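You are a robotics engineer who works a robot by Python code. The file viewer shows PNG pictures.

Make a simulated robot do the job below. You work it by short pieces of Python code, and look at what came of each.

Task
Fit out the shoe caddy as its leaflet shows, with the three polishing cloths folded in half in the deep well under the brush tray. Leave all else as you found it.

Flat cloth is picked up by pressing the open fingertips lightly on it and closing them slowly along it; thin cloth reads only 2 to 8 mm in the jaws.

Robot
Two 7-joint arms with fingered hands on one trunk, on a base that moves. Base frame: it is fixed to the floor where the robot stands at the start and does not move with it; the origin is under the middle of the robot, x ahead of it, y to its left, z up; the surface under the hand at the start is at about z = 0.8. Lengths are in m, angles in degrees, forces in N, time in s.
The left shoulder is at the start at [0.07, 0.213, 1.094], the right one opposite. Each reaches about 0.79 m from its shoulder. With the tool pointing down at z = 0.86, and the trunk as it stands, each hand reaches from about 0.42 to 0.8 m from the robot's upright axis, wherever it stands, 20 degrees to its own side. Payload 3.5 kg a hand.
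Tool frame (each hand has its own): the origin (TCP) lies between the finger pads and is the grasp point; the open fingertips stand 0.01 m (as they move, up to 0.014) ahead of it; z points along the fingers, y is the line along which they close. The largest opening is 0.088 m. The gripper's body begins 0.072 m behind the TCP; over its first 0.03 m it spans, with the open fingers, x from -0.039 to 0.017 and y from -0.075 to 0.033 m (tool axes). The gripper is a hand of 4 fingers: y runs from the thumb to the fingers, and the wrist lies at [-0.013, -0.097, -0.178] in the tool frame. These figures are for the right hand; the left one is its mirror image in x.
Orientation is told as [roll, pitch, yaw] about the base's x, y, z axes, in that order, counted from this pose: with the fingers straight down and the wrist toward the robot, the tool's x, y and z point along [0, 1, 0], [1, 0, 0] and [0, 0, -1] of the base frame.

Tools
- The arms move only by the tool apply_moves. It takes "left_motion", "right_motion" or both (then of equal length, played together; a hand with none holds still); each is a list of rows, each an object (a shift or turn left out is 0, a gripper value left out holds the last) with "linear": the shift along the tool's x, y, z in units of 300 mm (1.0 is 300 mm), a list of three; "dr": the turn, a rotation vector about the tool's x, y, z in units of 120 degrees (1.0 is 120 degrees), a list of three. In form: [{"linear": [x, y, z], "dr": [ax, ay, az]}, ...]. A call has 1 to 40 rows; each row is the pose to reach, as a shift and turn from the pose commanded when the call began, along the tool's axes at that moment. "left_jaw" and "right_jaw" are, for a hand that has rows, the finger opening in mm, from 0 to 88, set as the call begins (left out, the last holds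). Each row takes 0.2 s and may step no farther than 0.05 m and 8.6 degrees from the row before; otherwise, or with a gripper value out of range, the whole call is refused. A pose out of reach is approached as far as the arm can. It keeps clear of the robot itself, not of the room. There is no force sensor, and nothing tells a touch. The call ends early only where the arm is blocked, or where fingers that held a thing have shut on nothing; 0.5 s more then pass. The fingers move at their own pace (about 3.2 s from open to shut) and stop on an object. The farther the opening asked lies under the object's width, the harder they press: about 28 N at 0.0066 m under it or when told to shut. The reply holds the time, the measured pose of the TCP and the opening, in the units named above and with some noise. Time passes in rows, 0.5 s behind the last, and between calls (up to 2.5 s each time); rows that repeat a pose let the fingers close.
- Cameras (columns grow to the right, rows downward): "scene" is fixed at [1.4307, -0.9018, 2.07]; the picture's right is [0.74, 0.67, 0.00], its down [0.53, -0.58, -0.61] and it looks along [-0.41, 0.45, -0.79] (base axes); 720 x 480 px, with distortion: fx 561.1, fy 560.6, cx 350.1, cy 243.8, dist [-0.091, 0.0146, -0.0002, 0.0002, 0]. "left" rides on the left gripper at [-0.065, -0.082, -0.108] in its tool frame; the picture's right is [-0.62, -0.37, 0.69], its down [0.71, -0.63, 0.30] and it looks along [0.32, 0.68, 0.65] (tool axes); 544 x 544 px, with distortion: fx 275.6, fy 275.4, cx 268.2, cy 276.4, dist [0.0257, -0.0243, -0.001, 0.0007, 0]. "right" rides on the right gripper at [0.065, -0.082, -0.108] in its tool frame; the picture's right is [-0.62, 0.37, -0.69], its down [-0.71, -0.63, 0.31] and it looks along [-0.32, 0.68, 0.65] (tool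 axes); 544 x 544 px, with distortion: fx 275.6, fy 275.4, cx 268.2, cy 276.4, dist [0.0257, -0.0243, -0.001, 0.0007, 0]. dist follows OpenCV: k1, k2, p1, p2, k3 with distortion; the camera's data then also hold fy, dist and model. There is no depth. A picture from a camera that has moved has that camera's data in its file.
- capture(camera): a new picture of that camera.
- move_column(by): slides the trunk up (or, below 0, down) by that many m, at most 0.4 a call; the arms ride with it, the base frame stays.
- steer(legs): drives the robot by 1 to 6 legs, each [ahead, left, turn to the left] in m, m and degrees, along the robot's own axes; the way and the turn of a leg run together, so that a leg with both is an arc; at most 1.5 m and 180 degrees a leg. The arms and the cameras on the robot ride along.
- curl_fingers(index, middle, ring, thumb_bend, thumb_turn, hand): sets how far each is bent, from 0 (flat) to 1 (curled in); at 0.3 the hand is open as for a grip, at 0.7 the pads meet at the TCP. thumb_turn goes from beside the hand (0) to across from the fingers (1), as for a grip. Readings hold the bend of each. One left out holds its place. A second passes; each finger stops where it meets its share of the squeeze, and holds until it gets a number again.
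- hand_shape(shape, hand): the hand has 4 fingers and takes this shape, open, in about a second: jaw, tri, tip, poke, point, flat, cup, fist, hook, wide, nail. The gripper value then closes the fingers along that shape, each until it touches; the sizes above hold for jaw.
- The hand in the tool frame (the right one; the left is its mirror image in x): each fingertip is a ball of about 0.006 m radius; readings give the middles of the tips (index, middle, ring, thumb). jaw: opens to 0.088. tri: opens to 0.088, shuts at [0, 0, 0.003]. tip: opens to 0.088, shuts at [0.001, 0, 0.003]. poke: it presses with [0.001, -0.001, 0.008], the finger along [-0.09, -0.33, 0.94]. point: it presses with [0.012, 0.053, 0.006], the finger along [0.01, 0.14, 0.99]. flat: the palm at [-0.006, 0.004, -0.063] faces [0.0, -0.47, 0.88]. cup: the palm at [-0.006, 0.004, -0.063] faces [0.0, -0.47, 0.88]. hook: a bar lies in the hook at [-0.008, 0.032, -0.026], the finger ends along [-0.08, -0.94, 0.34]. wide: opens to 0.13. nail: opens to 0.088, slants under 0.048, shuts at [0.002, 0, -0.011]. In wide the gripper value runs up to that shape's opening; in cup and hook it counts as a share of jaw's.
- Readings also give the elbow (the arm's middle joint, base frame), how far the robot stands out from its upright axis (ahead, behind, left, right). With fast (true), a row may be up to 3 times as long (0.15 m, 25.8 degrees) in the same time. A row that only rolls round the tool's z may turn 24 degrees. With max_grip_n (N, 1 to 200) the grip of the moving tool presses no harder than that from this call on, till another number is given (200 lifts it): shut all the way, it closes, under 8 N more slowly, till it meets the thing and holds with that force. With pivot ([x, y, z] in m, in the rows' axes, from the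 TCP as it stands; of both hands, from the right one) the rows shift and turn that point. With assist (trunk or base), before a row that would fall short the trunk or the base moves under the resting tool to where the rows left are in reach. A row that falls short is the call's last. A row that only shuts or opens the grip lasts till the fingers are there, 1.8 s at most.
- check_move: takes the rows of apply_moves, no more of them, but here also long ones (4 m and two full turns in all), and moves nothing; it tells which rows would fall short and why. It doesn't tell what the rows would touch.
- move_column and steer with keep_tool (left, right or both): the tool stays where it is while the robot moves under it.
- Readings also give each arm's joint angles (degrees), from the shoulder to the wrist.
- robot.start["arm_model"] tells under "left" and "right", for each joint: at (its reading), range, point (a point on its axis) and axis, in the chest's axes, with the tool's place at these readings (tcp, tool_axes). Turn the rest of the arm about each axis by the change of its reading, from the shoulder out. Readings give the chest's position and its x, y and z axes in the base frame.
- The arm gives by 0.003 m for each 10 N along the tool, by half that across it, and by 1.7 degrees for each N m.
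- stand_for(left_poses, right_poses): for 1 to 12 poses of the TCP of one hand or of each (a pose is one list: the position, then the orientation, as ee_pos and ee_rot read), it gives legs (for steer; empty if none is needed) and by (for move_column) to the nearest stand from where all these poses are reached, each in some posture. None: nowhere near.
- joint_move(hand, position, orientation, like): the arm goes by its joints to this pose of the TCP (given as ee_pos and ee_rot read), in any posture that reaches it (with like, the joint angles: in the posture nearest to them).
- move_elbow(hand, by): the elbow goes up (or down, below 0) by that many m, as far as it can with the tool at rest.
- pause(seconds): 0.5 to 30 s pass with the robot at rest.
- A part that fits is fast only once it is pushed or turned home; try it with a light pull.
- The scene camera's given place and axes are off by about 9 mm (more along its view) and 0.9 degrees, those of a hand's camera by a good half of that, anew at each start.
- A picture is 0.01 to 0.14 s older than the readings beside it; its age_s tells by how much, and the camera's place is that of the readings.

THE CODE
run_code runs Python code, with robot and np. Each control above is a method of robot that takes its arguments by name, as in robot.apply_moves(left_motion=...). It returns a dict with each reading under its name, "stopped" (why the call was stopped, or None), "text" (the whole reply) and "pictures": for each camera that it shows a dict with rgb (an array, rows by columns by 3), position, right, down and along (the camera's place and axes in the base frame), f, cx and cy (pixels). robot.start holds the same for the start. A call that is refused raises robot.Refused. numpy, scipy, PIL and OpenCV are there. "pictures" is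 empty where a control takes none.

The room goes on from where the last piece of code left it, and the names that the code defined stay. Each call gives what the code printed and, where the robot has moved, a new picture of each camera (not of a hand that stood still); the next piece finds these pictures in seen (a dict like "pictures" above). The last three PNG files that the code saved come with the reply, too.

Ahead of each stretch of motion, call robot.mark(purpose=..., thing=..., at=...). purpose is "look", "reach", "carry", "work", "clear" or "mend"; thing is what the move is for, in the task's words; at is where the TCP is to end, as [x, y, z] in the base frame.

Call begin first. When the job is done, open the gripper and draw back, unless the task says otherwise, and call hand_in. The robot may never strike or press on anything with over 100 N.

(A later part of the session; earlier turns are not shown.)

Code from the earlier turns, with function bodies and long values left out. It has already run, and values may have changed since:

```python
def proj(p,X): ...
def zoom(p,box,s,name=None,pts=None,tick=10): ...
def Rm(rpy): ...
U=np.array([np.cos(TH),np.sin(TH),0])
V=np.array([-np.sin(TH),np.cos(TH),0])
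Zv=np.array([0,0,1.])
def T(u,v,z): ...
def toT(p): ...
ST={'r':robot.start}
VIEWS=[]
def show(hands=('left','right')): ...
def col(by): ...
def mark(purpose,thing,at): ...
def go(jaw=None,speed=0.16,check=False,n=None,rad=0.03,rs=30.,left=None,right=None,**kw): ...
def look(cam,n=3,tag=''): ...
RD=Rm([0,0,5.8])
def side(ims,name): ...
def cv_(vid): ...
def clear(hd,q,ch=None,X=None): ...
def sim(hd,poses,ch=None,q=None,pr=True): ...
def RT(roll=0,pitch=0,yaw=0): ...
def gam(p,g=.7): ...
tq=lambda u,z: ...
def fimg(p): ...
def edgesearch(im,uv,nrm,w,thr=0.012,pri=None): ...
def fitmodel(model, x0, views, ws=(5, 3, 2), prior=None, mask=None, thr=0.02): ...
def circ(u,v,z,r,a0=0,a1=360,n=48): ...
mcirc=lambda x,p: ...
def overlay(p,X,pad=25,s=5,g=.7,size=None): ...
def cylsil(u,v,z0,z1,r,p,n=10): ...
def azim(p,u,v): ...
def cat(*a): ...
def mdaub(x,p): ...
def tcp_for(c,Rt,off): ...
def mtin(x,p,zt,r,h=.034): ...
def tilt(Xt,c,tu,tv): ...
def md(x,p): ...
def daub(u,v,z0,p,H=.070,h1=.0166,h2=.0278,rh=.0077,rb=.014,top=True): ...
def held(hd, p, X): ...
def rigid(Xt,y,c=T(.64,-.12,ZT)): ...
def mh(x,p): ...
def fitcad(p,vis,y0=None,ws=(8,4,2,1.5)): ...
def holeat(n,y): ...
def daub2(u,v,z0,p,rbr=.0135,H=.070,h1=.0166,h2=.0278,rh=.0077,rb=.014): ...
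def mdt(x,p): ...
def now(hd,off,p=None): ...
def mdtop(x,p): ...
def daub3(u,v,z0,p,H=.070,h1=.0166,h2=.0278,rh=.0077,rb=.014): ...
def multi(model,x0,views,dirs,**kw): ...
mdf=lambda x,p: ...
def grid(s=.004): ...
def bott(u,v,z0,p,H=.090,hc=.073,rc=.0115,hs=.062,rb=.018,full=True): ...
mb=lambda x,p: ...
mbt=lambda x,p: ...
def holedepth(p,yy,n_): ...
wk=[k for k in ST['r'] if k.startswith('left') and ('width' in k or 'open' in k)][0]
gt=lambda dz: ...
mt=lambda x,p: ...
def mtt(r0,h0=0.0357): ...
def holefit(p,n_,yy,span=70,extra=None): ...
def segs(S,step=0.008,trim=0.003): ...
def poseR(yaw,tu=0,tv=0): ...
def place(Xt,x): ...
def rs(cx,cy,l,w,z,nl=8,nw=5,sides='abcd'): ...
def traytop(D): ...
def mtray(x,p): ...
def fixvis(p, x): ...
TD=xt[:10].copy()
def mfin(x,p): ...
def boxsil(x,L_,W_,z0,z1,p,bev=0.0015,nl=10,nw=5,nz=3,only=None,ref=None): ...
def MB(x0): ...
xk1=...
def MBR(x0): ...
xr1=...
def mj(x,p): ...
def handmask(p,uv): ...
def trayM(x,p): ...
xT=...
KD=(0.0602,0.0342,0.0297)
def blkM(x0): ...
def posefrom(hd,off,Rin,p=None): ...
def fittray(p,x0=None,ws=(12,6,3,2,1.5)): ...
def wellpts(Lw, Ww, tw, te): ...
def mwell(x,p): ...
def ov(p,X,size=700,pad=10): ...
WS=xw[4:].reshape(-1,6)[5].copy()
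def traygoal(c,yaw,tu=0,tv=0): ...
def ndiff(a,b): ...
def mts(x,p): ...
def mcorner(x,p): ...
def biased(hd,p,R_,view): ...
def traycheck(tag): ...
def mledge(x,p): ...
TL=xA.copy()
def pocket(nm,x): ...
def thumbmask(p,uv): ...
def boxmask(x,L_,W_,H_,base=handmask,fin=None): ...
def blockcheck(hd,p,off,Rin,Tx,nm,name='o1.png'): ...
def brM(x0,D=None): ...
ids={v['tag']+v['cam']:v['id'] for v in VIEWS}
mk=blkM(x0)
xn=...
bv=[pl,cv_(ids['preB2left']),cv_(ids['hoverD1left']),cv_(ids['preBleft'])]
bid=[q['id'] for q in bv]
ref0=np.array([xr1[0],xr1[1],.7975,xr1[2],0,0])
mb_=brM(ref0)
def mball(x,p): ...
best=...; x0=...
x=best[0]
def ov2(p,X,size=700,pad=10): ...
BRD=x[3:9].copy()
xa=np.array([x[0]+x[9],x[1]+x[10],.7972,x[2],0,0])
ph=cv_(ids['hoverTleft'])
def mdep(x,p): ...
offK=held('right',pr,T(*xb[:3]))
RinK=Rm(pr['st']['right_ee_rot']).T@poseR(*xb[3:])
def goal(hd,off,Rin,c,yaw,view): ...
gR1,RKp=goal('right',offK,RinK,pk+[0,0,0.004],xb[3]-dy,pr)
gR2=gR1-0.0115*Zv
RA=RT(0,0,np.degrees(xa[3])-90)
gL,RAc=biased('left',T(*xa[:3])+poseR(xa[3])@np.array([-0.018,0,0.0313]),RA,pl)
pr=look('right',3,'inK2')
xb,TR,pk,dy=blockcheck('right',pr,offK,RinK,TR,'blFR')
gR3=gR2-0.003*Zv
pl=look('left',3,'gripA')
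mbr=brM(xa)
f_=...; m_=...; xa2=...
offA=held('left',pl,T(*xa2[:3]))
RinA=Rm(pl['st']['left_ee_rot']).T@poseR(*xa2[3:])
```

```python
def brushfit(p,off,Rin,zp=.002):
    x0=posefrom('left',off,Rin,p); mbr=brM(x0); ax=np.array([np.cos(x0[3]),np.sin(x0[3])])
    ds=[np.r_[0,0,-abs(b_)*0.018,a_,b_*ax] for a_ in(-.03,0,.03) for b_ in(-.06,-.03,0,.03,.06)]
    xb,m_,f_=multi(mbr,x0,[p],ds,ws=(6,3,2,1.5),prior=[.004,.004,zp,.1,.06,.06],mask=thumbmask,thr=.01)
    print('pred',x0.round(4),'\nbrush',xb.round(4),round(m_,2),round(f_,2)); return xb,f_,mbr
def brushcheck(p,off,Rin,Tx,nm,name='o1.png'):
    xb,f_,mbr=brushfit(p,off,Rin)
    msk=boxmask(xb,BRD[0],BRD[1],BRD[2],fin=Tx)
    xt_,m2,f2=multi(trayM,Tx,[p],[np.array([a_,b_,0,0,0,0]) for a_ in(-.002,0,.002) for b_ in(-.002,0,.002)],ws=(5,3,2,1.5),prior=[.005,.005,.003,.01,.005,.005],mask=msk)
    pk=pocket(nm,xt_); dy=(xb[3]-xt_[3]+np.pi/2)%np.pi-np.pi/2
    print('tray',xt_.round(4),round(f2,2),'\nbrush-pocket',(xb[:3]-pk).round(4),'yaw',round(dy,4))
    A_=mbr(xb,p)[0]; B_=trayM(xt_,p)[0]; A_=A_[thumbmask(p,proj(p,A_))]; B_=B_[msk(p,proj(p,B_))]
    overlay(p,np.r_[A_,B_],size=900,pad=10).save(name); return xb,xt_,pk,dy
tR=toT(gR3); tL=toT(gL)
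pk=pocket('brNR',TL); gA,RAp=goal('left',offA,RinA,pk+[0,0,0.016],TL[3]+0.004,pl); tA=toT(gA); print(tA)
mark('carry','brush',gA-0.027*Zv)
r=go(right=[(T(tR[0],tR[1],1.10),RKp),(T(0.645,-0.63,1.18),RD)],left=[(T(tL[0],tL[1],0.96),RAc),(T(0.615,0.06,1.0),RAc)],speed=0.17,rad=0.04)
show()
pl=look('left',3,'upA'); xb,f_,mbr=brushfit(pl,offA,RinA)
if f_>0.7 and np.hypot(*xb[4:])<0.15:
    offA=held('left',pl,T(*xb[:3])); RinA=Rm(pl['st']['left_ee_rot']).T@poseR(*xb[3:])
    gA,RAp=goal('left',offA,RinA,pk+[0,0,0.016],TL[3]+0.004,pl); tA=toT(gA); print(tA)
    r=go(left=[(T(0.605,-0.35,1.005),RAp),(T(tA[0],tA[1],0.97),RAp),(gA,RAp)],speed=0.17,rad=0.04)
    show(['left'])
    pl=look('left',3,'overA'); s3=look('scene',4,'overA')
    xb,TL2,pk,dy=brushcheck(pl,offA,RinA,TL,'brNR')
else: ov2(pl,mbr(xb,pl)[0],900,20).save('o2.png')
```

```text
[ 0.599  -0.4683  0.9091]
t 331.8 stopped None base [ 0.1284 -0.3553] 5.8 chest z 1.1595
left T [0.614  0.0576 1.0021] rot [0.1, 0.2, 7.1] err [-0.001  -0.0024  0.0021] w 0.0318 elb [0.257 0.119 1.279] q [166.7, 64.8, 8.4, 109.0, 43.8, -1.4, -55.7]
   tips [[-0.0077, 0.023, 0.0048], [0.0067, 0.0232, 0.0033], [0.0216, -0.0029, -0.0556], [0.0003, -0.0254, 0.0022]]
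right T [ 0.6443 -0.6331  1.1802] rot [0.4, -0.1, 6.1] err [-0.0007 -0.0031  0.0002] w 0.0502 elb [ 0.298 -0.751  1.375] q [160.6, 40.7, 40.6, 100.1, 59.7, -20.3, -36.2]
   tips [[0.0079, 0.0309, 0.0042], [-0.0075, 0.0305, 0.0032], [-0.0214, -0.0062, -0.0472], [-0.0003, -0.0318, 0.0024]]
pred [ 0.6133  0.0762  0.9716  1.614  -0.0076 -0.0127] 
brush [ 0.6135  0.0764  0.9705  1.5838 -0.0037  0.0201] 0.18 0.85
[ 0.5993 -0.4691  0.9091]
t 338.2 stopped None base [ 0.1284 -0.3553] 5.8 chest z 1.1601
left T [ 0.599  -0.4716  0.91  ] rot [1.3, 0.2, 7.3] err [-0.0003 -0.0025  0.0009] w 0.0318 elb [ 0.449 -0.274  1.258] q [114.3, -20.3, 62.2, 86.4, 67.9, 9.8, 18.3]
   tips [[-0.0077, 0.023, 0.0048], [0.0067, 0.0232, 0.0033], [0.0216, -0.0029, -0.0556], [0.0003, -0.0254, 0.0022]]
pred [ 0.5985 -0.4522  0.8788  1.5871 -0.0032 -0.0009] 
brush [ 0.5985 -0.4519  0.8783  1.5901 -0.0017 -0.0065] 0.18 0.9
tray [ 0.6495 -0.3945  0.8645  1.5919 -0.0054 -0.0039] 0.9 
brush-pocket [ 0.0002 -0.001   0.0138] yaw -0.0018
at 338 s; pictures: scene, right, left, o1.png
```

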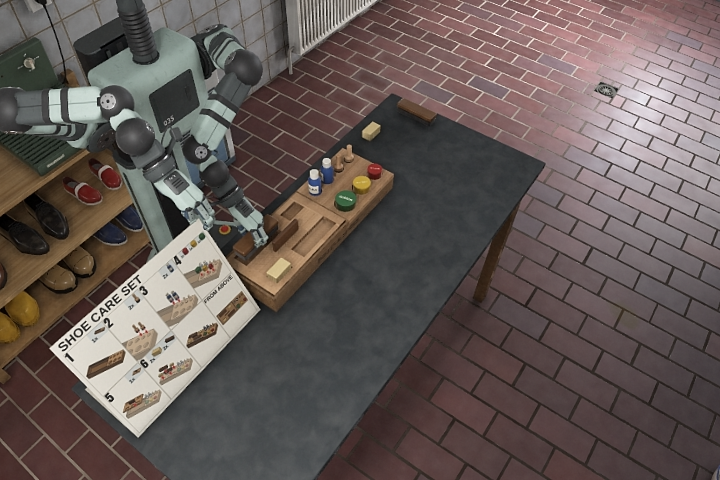

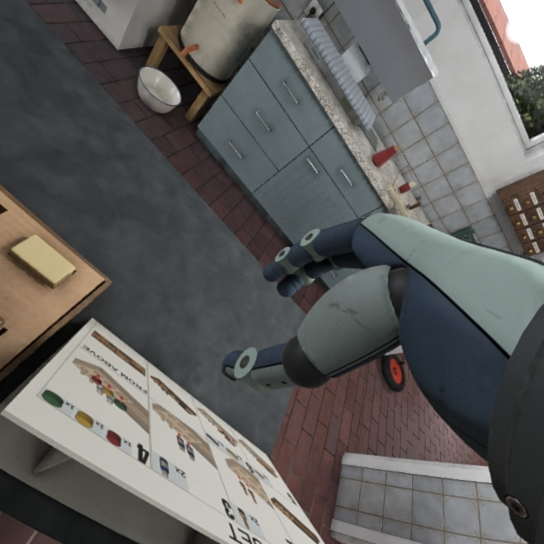

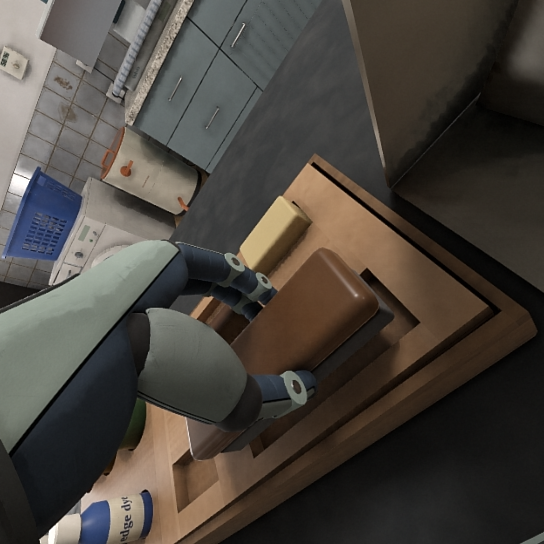

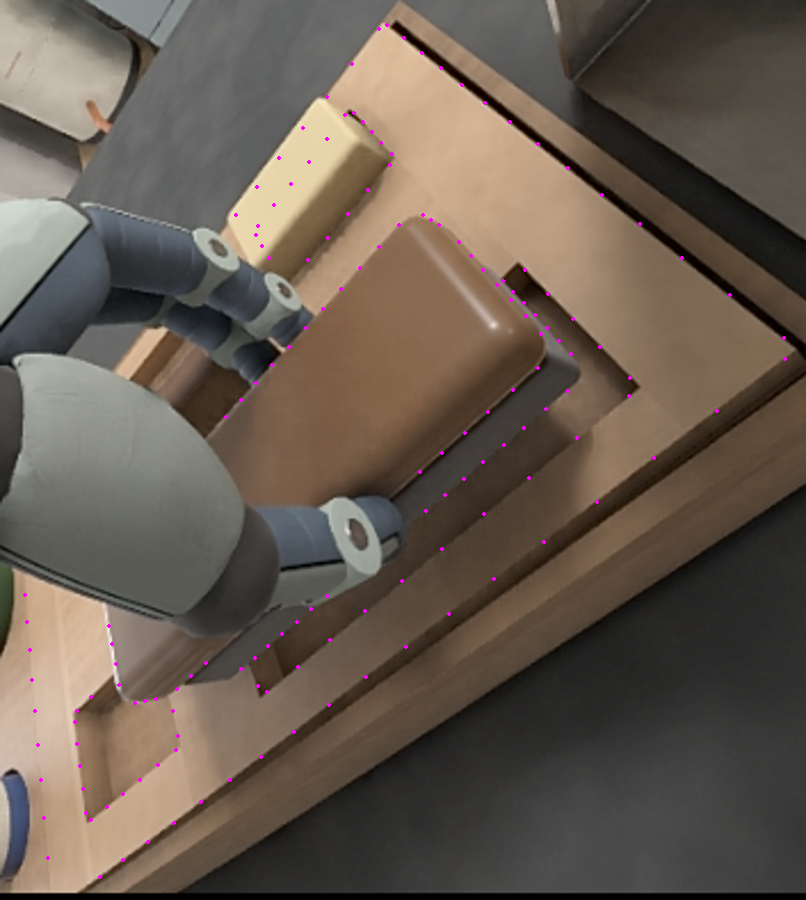

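```python
gA2=gA+0.001*V-0.0243*Zv
mark('carry','brush',gA2)
r=go(left=[(gA+0.001*V-0.008*Zv,RAp),(gA2,RAp)],n=4,rad=0.002)
show(['left'])
pl=look('left',3,'inA')
offA=held('left',cv_(VIEWS[-3]['id']) if False else pl,T(*now('left',offA,pl)))
xb,TL2,pk,dy=brushcheck(pl,offA,RinA,TL2,'brNR')
if xb[2]-pk[2]<-0.008 and np.hypot(*xb[4:])<0.03:
    mark('clear','brush',gA2+0.08*Zv)
    r=go(left=[(gA2,RAp)],n=1,jaw=55); show(['left'])
    if ST['r'][wk]>0.05:
        tA=toT(gA2); RN=RT(0,0,np.degrees(xn[3])-90)
        gL=T(xn[0]+0.0009,xn[1]+0.002,0.7965+0.0237-0.0016)
        mark('reach','block',gL)
        r=go(left=[(T(tA[0],tA[1],0.975),RAp),(T(xn[0],xn[1],0.975),RN),(gL,RN)],speed=0.18,rad=0.04)
        show(['left'])
        pl=look('left',3,'preK1'); s3=look('scene',4,'preK1'); x0=xn.copy(); mk=blkM(x0)
        xn2,m_,f_=multi(mk,x0,[pl],[np.array([a_,b_,0,0,0,0]) for a_ in(-.002,0,.002) for b_ in(-.002,0,.002)],ws=(5,3,2,1.5),prior=[.01,.01,.002,.1,.003,.003],mask=thumbmask); print('near block',xn2.round(4),m_,f_,held('left',pl,T(*xn2[:3])).round(4))
        ov2(pl,mk(xn2,pl)[0],700,30).save('o2.png')
```

```text
t 339.5 stopped None base [ 0.1284 -0.3553] 5.8 chest z 1.1601
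left T [ 0.5987 -0.4704  0.8856] rot [1.3, 0.2, 7.3] err [-0.0006 -0.0023  0.0008] w 0.0315 elb [ 0.452 -0.277  1.243] q [111.3, -21.3, 59.4, 85.6, 66.2, 12.1, 19.0]
   tips [[-0.009, 0.024, 0.004], [0.0079, 0.0226, 0.0034], [0.0216, -0.0029, -0.0556], [0.0001, -0.026, 0.0036]]
pred [ 0.5982 -0.451   0.8544  1.5871 -0.0032 -0.0009] 
brush [ 0.5991 -0.451   0.8533  1.5969 -0.0312 -0.0081] 0.15 0.91
tray [ 0.6498 -0.3946  0.8647  1.5925 -0.004  -0.0032] 0.97 
brush-pocket [ 0.0005  0.     -0.0114] yaw 0.0044
at 339 s; pictures: scene, left, o1.png
```

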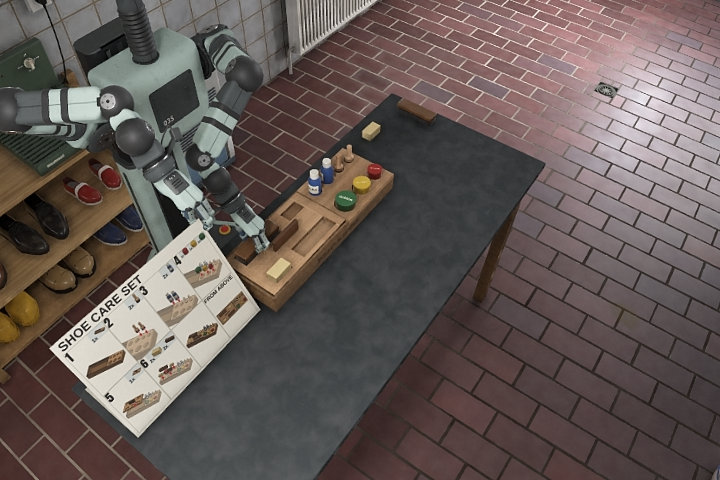

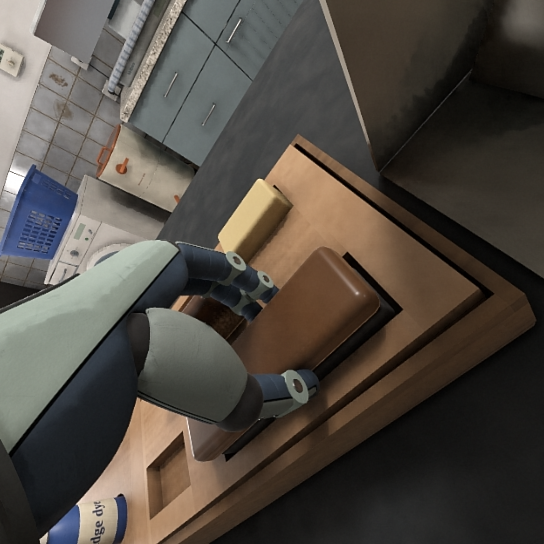

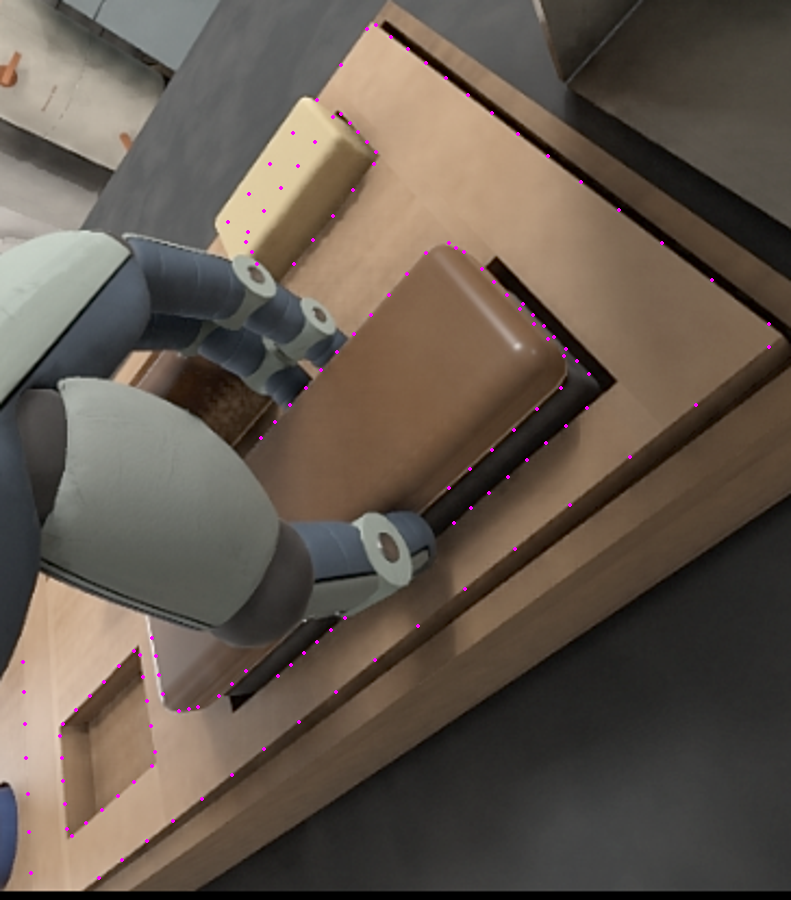

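```python
mark('clear','brush',gA2+0.08*Zv)
r=go(left=[(gA2,RAp)],n=1,jaw=55); show(['left'])
if ST['r'][wk]>0.05:
    tA=toT(gA2); RN=RT(0,0,np.degrees(xn[3])-90)
    gL=T(xn[0]+0.0009,xn[1]+0.002,0.7965+0.0237-0.0016)
    mark('reach','block',gL)
    r=go(left=[(T(tA[0],tA[1],0.975),RAp),(T(xn[0]+0.01,xn[1]-0.01,0.965),RN),(gL+0.05*Zv,RN),(gL,RN)],speed=0.18,rad=0.04)
    show(['left'])
    pl=look('left',3,'preK1'); s3=look('scene',4,'preK1'); x0=xn.copy(); mk=blkM(x0)
    xn2,m_,f_=multi(mk,x0,[pl],[np.array([a_,b_,0,0,0,0]) for a_ in(-.002,0,.002) for b_ in(-.002,0,.002)],ws=(5,3,2,1.5),prior=[.01,.01,.002,.1,.003,.003],mask=thumbmask); print('near block',xn2.round(4),m_,f_,held('left',pl,T(*xn2[:3])).round(4))
    ov2(pl,mk(xn2,pl)[0],700,30).save('o2.png')
    zoom(gam(s3),(205,180,355,320),6,'o1.png')
```

```text
t 341.0 stopped None base [ 0.1284 -0.3553] 5.8 chest z 1.1601
left T [ 0.5988 -0.4703  0.886 ] rot [1.3, 0.2, 7.4] err [-0.0005 -0.0022  0.0012] w 0.0553 elb [ 0.452 -0.277  1.244] q [111.4, -21.3, 59.5, 85.6, 66.2, 12.0, 19.0]
   tips [[-0.007, 0.0334, 0.0034], [0.0077, 0.0332, 0.0032], [0.0212, -0.0061, -0.0469], [0.0, -0.0359, 0.0025]]
t 348.0 stopped None base [ 0.1284 -0.3553] 5.8 chest z 1.1592
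left T [0.5437 0.1497 0.8195] rot [0.1, 0.1, 5.7] err [-0.0007 -0.002   0.0009] w 0.0547 elb [0.181 0.142 1.089] q [144.9, 105.9, 27.2, 96.4, 45.0, 9.5, -100.7]
   tips [[-0.007, 0.0334, 0.0034], [0.0077, 0.0332, 0.0032], [0.0212, -0.0061, -0.0469], [0.0001, -0.0339, 0.0023]]
near block [0.5437 0.1495 0.796  1.5703 0.0002 0.0001] 0.09914248415343863 0.9459459459459459 [-0.0003 -0.      0.0235]
at 348 s; pictures: scene, left, o2.png, o1.png
```

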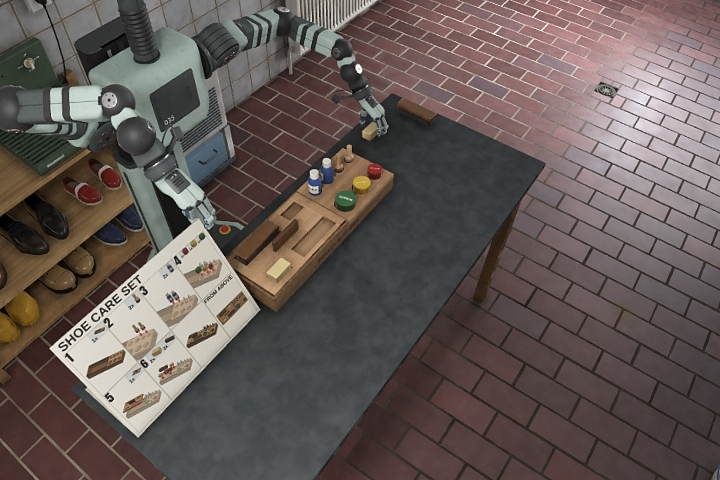

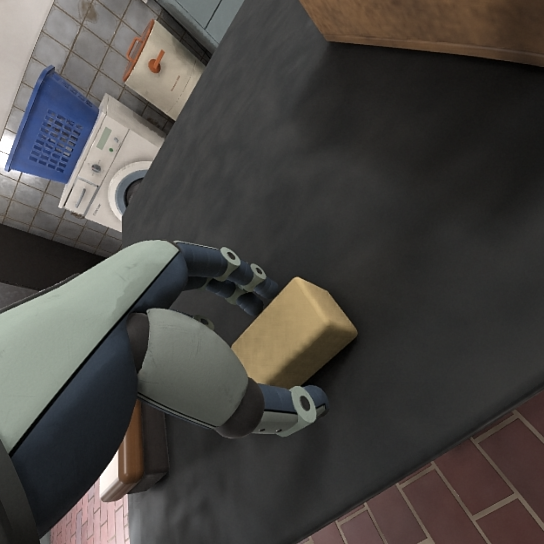

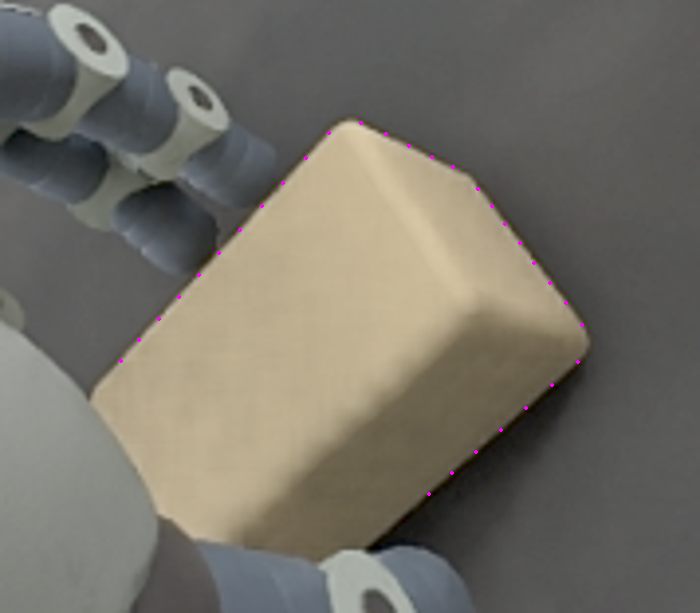

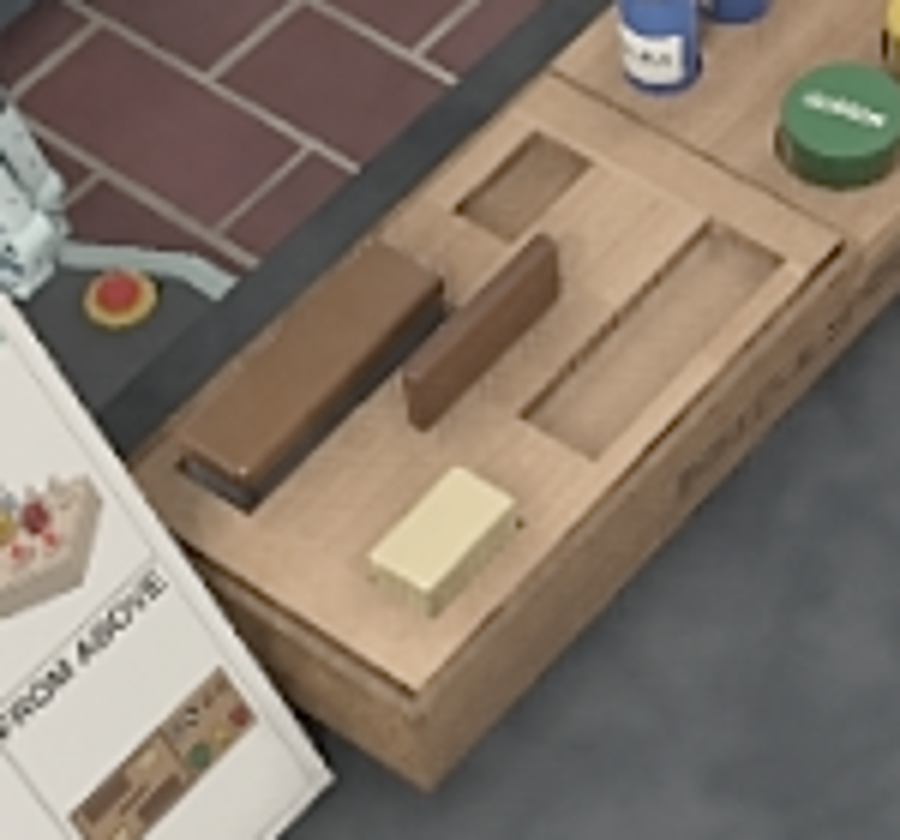

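```python
r=go(left=[(gL,RN)],jaw=0,n=2,max_grip_n=10); show(['left'])
pl=look('left',3,'gripK1'); mk=blkM(xn2)
xn3,m_,f_=multi(mk,xn2,[pl],[np.array([a_,b_,0,0,0,0]) for a_ in(-.0015,0,.0015) for b_ in(-.0015,0,.0015)],ws=(4,3,2,1.5),prior=[.01,.01,.0007,.1,.01,.01],mask=thumbmask)
offK=held('left',pl,T(*xn3[:3])); RinK=Rm(pl['st']['left_ee_rot']).T@poseR(*xn3[3:]); print(xn3.round(4),f_,offK)
if 0.02<ST['r'][wk]<0.034 and f_>0.7:
    pk=pocket('blNL',TL2); gK,RKp=goal('left',offK,RinK,pk+[0,-0.0005,0.012],TL2[3],pl); tK=toT(gK); tL=toT(gL); print(tK)
    mark('carry','block',gK-0.023*Zv)
    W_=[(T(tL[0],tL[1],0.90),RN),(T(0.58,0.0,0.995),RN),(T(tK[0],tK[1],0.995),RKp),(gK,RKp)]
    print(go(left=W_,speed=0.18,rad=0.04,check=True)[:120])
    r=go(left=W_,speed=0.18,rad=0.04)
    show(['left'])
    pl=look('left',3,'overK1'); s3=look('scene',4,'overK1')
    xb,TL3,pk,dy=blockcheck('left',pl,offK,RinK,TL2,'blNL')
```

```text
t 350.1 stopped None base [ 0.1284 -0.3553] 5.8 chest z 1.1592
left T [0.5438 0.1497 0.8197] rot [0.1, 0.0, 5.7] err [-0.0006 -0.002   0.0011] w 0.0274 elb [0.181 0.142 1.089] q [144.9, 105.9, 27.2, 96.4, 45.0, 9.5, -100.7]
   tips [[-0.0066, 0.0184, 0.0036], [0.0078, 0.0184, 0.0034], [0.0212, -0.0061, -0.0502], [0.0005, -0.0232, 0.0012]]
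[ 0.5431  0.15    0.7954  1.587  -0.0005  0.0001] 0.9444444444444444 [ 0.0003 -0.0007  0.0243]
[ 0.5967 -0.3034  0.8999]
every row is in reach
left fingertips at the last pose, as now bent (base frame): [[0.643, -0.249, 0.896], [0.641, -0.23
t 356.1 stopped None base [ 0.1284 -0.3553] 5.8 chest z 1.1592
left T [ 0.5957 -0.3052  0.9009] rot [-0.1, 0.1, 5.8] err [-0.001  -0.0017  0.001 ] w 0.0274 elb [ 0.467 -0.12   1.283] q [118.1, 9.7, 53.7, 118.6, 59.5, 25.2, 15.0]
   tips [[-0.0066, 0.0184, 0.0036], [0.0069, 0.0185, 0.0034], [0.022, -0.0035, -0.055], [0.0005, -0.0232, 0.0012]]
pred [ 0.595  -0.3049  0.8766  1.5888  0.0013  0.0036] 
block [ 0.5951 -0.3049  0.8761  1.5939 -0.0016  0.0188] 0.94 
tray [ 0.6492 -0.3918  0.8638  1.5917 -0.0107 -0.0023] 0.95 
block-pocket [ 0.0002 -0.0031  0.0123] yaw 0.0022
at 356 s; pictures: scene, left, o1.png
```

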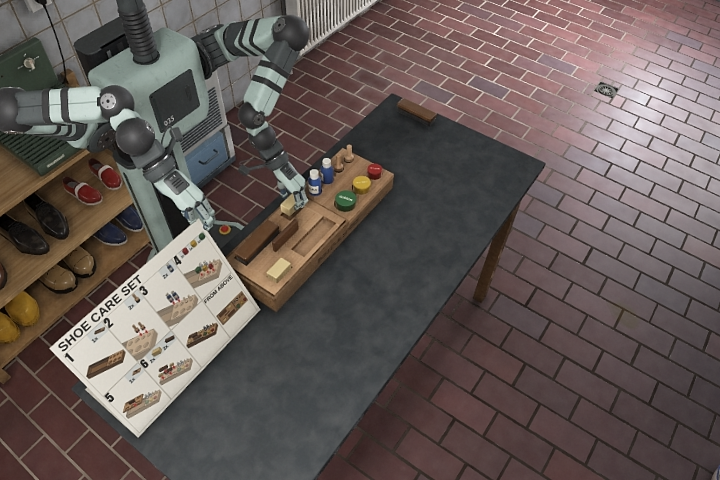

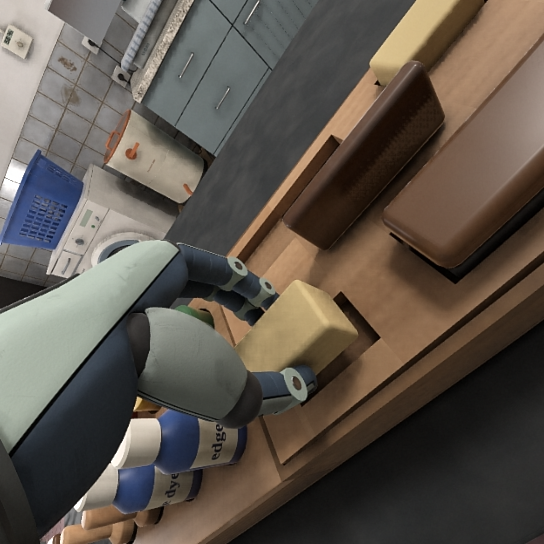

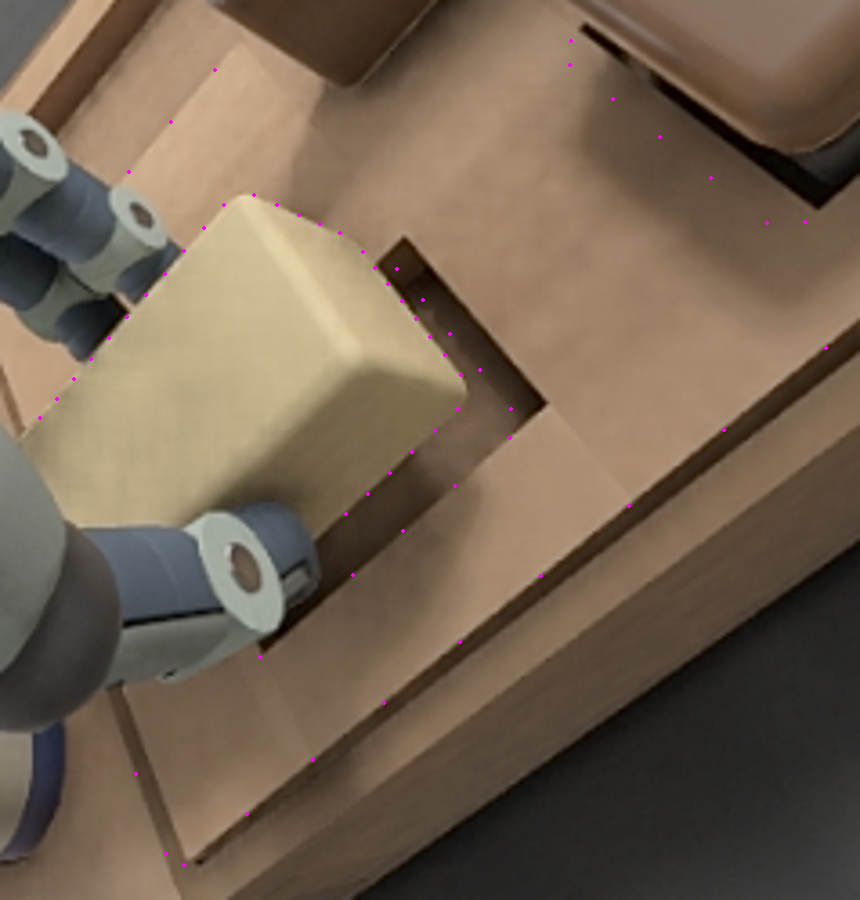

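```python
def trayNL(x,p):
    L_,W_,bx,by,bl,bw,kx,ky,kl,kw=TD
    S=[((-0.02,W_/2,0),(L_/2,W_/2,0),30),((L_/2,W_/2,0),(L_/2,0.03,0),14)]
    S+=rs(-kx,-ky,kl,kw,0,14,12,sides='cd')+[((-bx+bl/2,-by-bw/2,0),(-bx+bl/2,-by+bw/2,0),12),((-bx+bl/2,-by+bw/2,0),(-bx,-by+bw/2,0),10)]
    return place(segs(S,trim=.002),x)
msk=boxmask(xb,*KD)
xt_,m2,f2=multi(trayNL,TL3*np.array([1,1,1,1,0,0]),[pl],[np.array([a_,b_,0,0,0,0]) for a_ in(-.001,0,.001) for b_ in(-.006,-.004,-.002)],ws=(3,2,1.5),prior=[.005,.005,.003,.01,.005,.005],mask=msk)
pk=pocket('blNL',xt_); dy=xb[3]-xt_[3]; print(xt_.round(4),m2,f2,(xb[:3]-pk).round(4),dy)
B_=trayNL(xt_,pl)[0]; overlay(pl,B_[msk(pl,proj(pl,B_))],size=900,pad=10).save('o1.png')
mk=blkM(xb); xs,m_,f_=multi(mk,xb+np.array([0,-.003,-.002,0,0,0]),[s3],[np.array([a_,b_,0,0,0,0]) for a_ in(-.002,0,.002) for b_ in(-.002,0,.002)],ws=(4,3),prior=[.01,.01,.0003,.005,.002,.002])
xS,m_,f2=multi(mts,np.r_[WS[:2],.8618,1.589,0,0],[s3],[np.array([a_,b_,0,0,0,0]) for a_ in(-.001,.001) for b_ in(-.001,.001)],ws=(4,3),prior=[.01,.01,.0003,.05,.002,.002]); print('scene',(xs[:3]-pocket('blNL',xS)).round(4),f_,f2)
overlay(s3,np.r_[mk(xs,s3)[0][::2],place(segs(rs(-TD[6],-TD[7],TD[8],TD[9],0)),xS)[0]],size=600,pad=10).save('o2.png')
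```

```text
[ 0.6495 -0.3915  0.8623  1.5932  0.0004 -0.0049] 0.11432772254594403 0.9692307692307692 [ 0.0001 -0.0034  0.0138] 0.000676657628832622
scene [-0.0001  0.002   0.0123] 0.8846153846153846 0.9624060150375939
at 356 s; pictures: o1.png, o2.png
```

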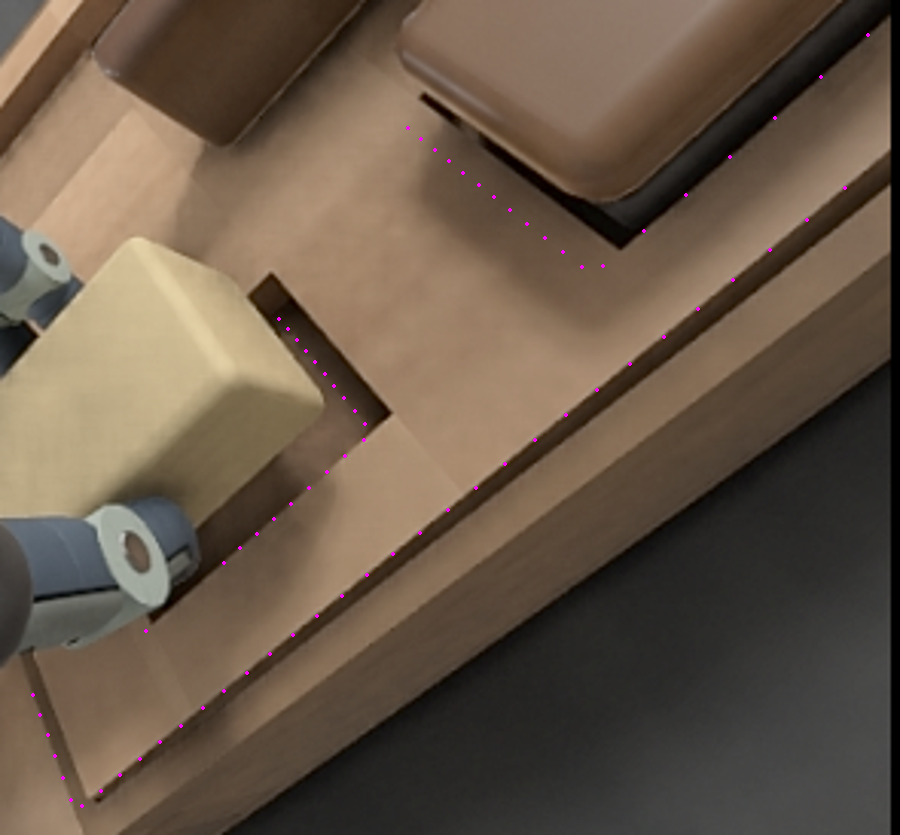

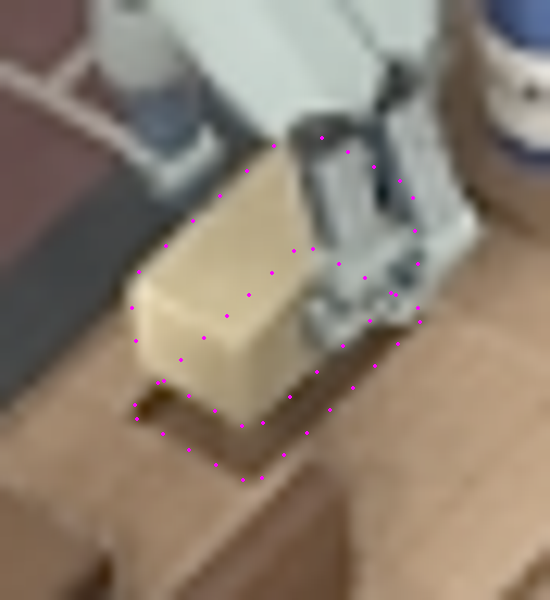

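```python
x0=np.array([.6495,-.3962,.8638,1.592,0,0])
xt_,m2,f2,_=fitmodel(trayNL,x0,[pl],ws=(2.5,2,1.5),prior=[.002,.002,.002,.01,.005,.005],mask=msk)
pk=pocket('blNL',xt_); dy=xb[3]-xt_[3]; print(xt_.round(4),m2,f2,(xb[:3]-pk).round(4),dy)
B_=trayNL(xt_,pl)[0]; overlay(pl,B_[msk(pl,proj(pl,B_))],size=900,pad=10).save('o1.png')
```

```text
[ 0.6492 -0.3967  0.8634  1.5934  0.0004 -0.0061] 0.14193428129176677 0.9746835443037974 [0.0004 0.0018 0.0127] 0.0004747728907930071
at 356 s; pictures: o1.png
```

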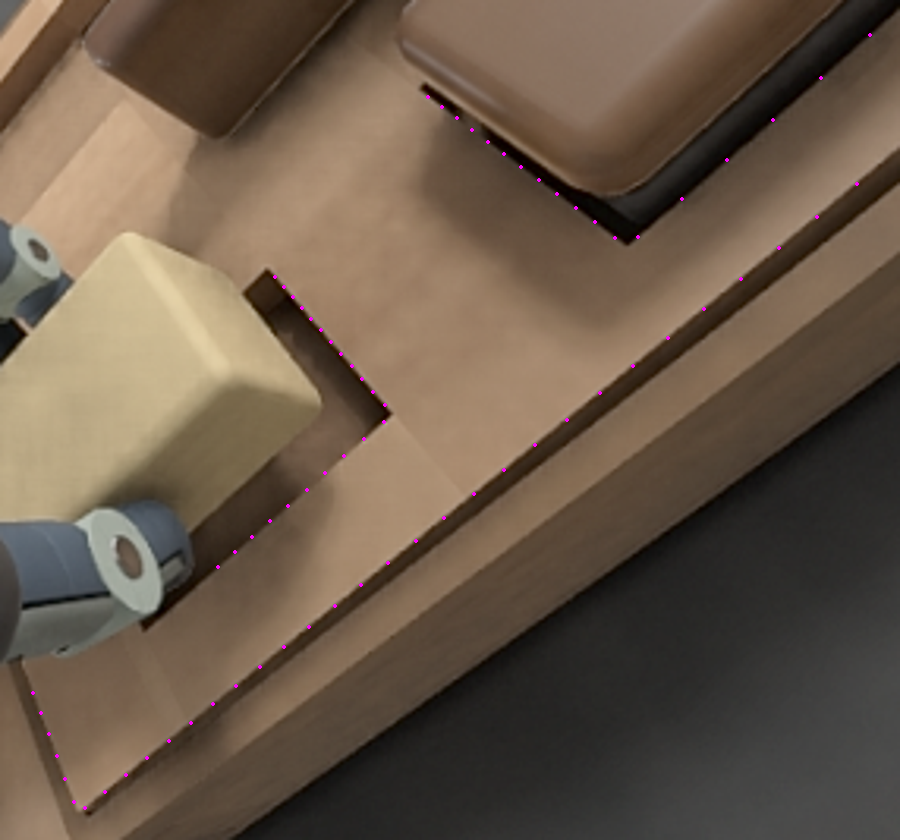

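```python
TL3=xt_.copy(); offK=held('left',pl,T(*xb[:3])); RinK=Rm(pl['st']['left_ee_rot']).T@poseR(*xb[3:])
d=-0.0002*U-0.0019*V
gK2=gK+d-0.0228*Zv
mark('carry','block',gK2)
r=go(left=[(gK+d-0.007*Zv,RKp),(gK2,RKp)],n=5,rad=0.002)
show(['left'])
pl=look('left',3,'inK1'); print(posefrom('left',offK,RinK,pl)[:3]-pk)
zoom(gam(pl),(220,250,400,430),5,'o1.png')
# second brush from the picture taken at the near block
pB=cv_([v for v in VIEWS if v['tag']=='preB2' and v['cam']=='left'][0]['id']); pD=cv_(ids['hoverD1left'])
x0=np.array([.610,.319,.7975,-0.01,0,0]); mbr=brM(x0)
xB,m_,f_=multi(mbr,x0,[pB,pD],[np.array([a_,b_,0,0,0,0]) for a_ in(-.004,0,.004) for b_ in(-.002,0,.002)],ws=(4,3,2,1.5),prior=[.01,.01,.001,.1,.002,.002],mask=thumbmask,thr=.01); print('brush B',xB.round(4),m_,f_)
side([ov2(p,mbr(xB,p)[0],700,10) for p in(pB,pD)],'o2.png')
```

```text
t 357.6 stopped None base [ 0.1284 -0.3553] 5.8 chest z 1.1592
left T [ 0.5953 -0.3073  0.8781] rot [0.0, 0.0, 5.8] err [-0.0012 -0.002   0.001 ] w 0.0287 elb [ 0.474 -0.128  1.267] q [114.8, 8.0, 51.8, 117.0, 58.2, 28.2, 15.1]
   tips [[-0.0071, 0.0174, 0.0027], [0.0078, 0.0175, 0.0033], [0.022, -0.0033, -0.056], [0.0002, -0.0235, 0.0023]]
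[ 0.     -0.0003 -0.0101]
brush B [ 0.6119  0.322   0.7977 -0.007  -0.0003  0.0004] 0.2212817393972893 0.8650793650793651
at 358 s; pictures: scene, left, o1.png, o2.png
```

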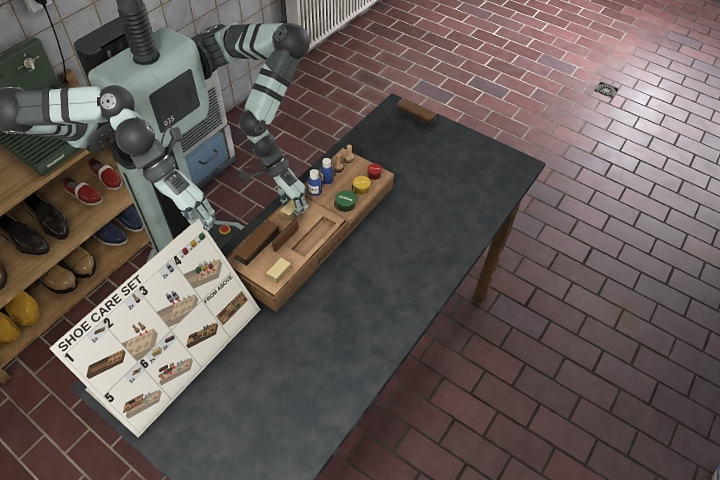

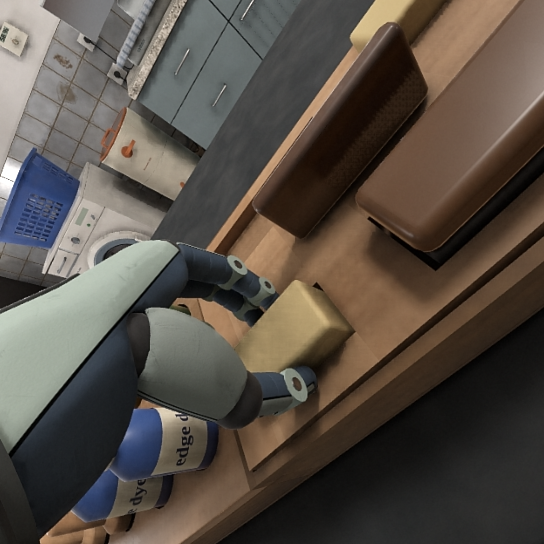

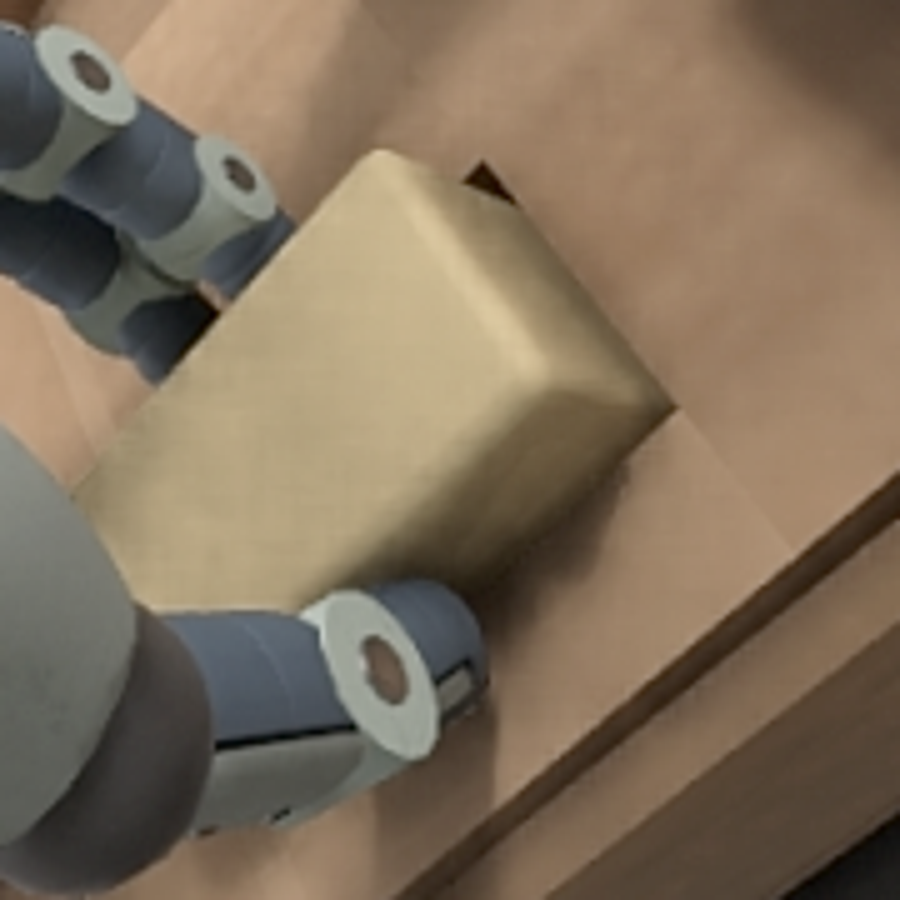

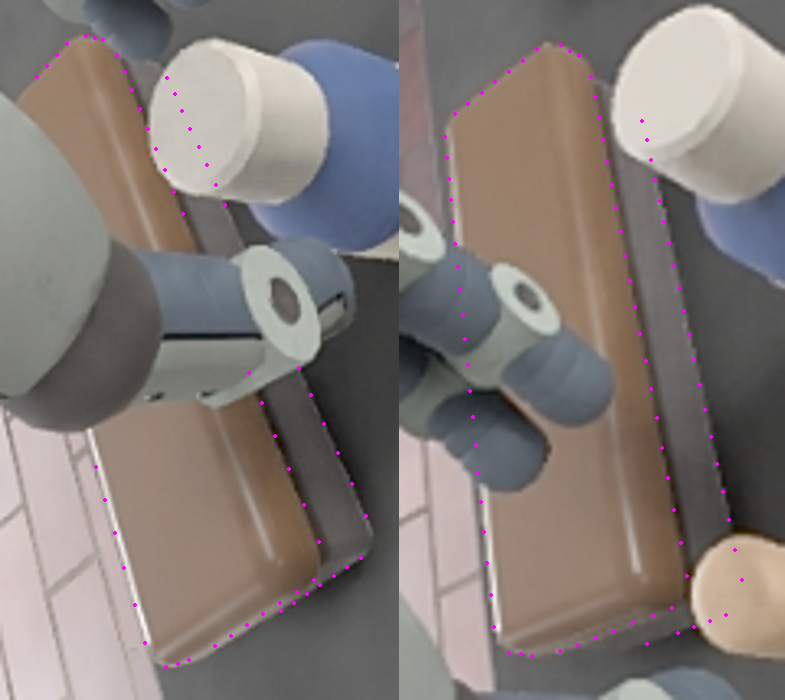

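```python
mark('clear','block',gK2+0.09*Zv)
r=go(left=[(gK2,RKp)],n=1,jaw=50); show(['left'])
if ST['r'][wk]>0.045:
    tK=toT(gK2); RBb=RT(0,0,np.degrees(xB[3])+90)
    gh=T(xB[0]-0.022,xB[1]+0.001,0.866)
    mark('reach','brush',gh-0.038*Zv)
    W_=[(T(tK[0],tK[1],0.98),RKp),(T(0.595,-0.05,0.98),RT(0,0,35)),(gh+0.04*Zv,RBb),(gh,RBb)]
    t_=go(left=W_,speed=0.18,rad=0.04,check=True); print(t_[:200])
    if t_.startswith('every'):
        r=go(left=W_,speed=0.18,rad=0.04,jaw=60); show(['left'])
        pl=look('left',3,'hoverBr'); s3=look('scene',4,'hoverBr')
        x0=xB.copy(); mbr=brM(x0)
        xB2,m_,f_=multi(mbr,x0,[pl],[np.array([a_,b_,c_,0,0,0]) for a_ in(-.003,0,.003) for b_ in(-.003,0,.003) for c_ in(0,-.002)],ws=(4,3,2,1.5),prior=[.01,.01,.002,.1,.003,.003],mask=thumbmask,thr=.01); print('brush B',xB2.round(4),m_,f_)
        ov2(pl,mbr(xB2,pl)[0],900,20).save('o2.png')
```

```text
t 359.0 stopped None base [ 0.1284 -0.3553] 5.8 chest z 1.1592
left T [ 0.596  -0.3074  0.8784] rot [-0.1, 0.0, 5.8] err [-0.0005 -0.0021  0.0013] w 0.0498 elb [ 0.474 -0.128  1.267] q [114.9, 8.1, 51.8, 116.8, 58.2, 28.1, 15.0]
   tips [[-0.0076, 0.0311, 0.0032], [0.0079, 0.0302, 0.003], [0.0213, -0.0063, -0.0477], [0.0, -0.0323, 0.0036]]
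every row is in reach
left fingertips at the last pose, as now bent (base frame): [[0.559, 0.41, 0.865], [0.543, 0.409, 0.865], [0.533, 0.371, 0.916], [0.557, 0.347, 0.865]]
t 365.6 stopped None base [ 0.1284 -0.3553] 5.8 chest z 1.159
left T [0.5894 0.3204 0.8677] rot [-0.3, 0.1, 95.2] err [-0.0005 -0.0026  0.0017] w 0.0598 elb [0.391 0.077 1.193] q [108.1, 51.2, 18.9, 50.2, 51.5, -5.8, 6.6]
   tips [[-0.0084, 0.035, 0.0039], [0.0079, 0.0355, 0.0027], [0.021, -0.0065, -0.0468], [-0.0002, -0.0372, 0.0026]]
brush B [ 0.6104  0.3267  0.7952 -0.0188 -0.0003  0.0005] 0.09620258482703803 0.9444444444444444
at 366 s; pictures: scene, left, o2.png
```

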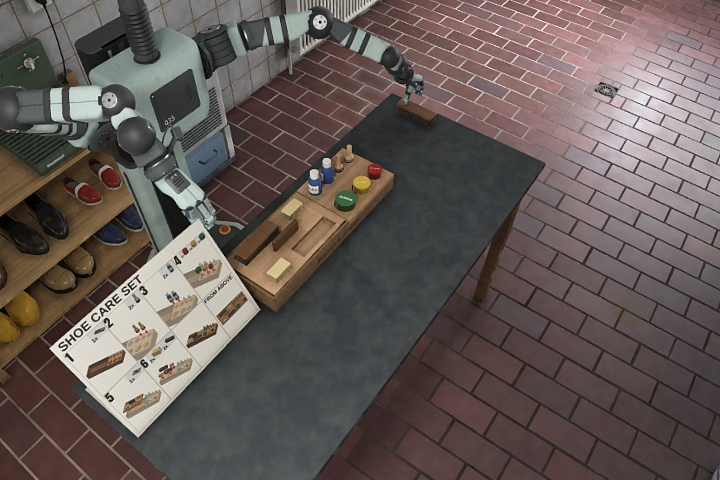

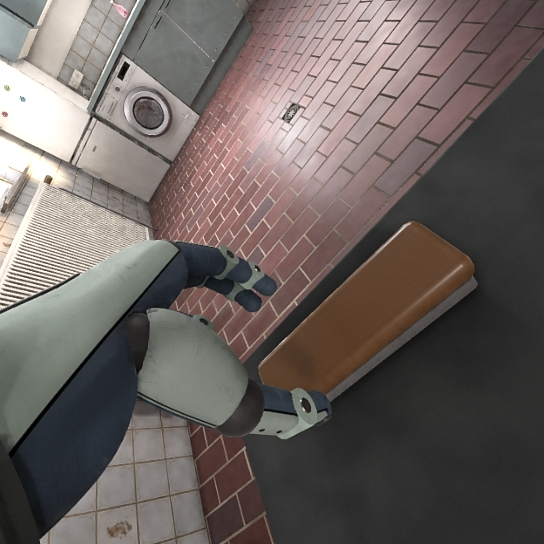

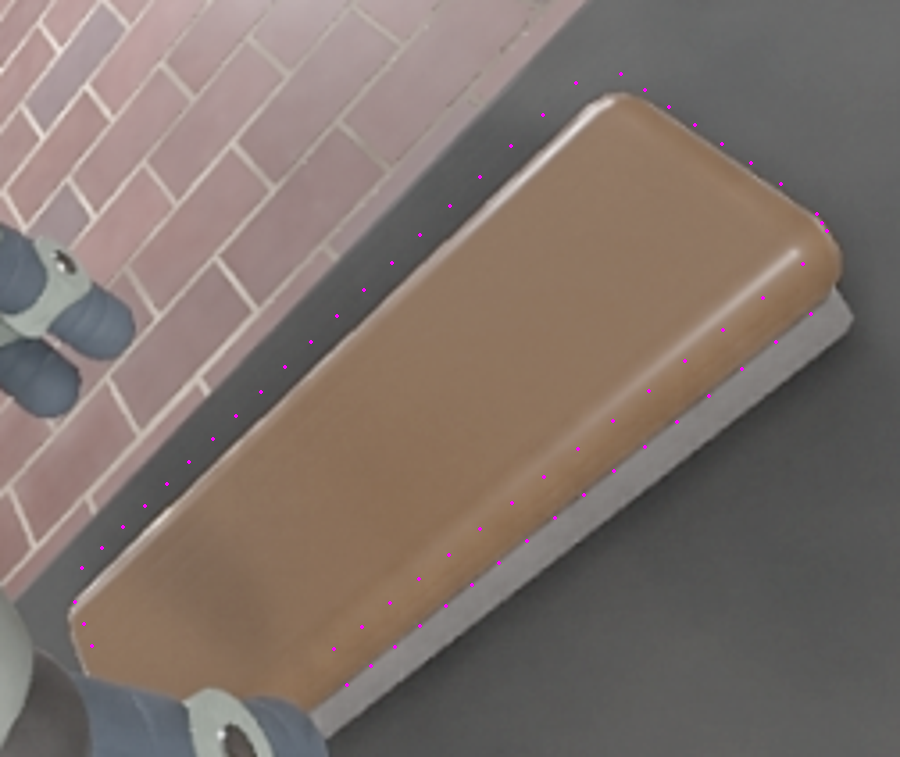

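```python
def multi(model,x0,views,dirs,**kw):
    best=None
    for d in dirs:
        x,m,f_,D=fitmodel(model,np.array(x0)+d,views,**kw)
        cnt=0
        for p,(q,n,ok) in zip(views,D):
            rr=np.abs(((proj(p,model(x,p)[0]).reshape(-1,2)-q)*n).sum(1))[ok]; cnt+=np.exp(-(rr/0.7)**2).sum()
        if best is None or cnt>best[3]: best=(x,m,f_,cnt)
    return best[:3]
xB2,m_,f_=multi(mbr,x0,[pl],[np.array([a_,b_,c_,0,0,0]) for a_ in(-.003,0,.003) for b_ in(-.005,-.0025,0) for c_ in(0,-.002)],ws=(4,3,2,1.5),prior=[.01,.01,.002,.1,.003,.003],mask=thumbmask,thr=.01); print('brush B',xB2.round(4),m_,f_)
ov2(pl,mbr(xB2,pl)[0],900,20).save('o2.png')
```

```text
brush B [ 0.6089  0.3203  0.799  -0.0204  0.0001 -0.0276] 0.16891689313749764 0.9253731343283582
at 366 s; pictures: o2.png
```

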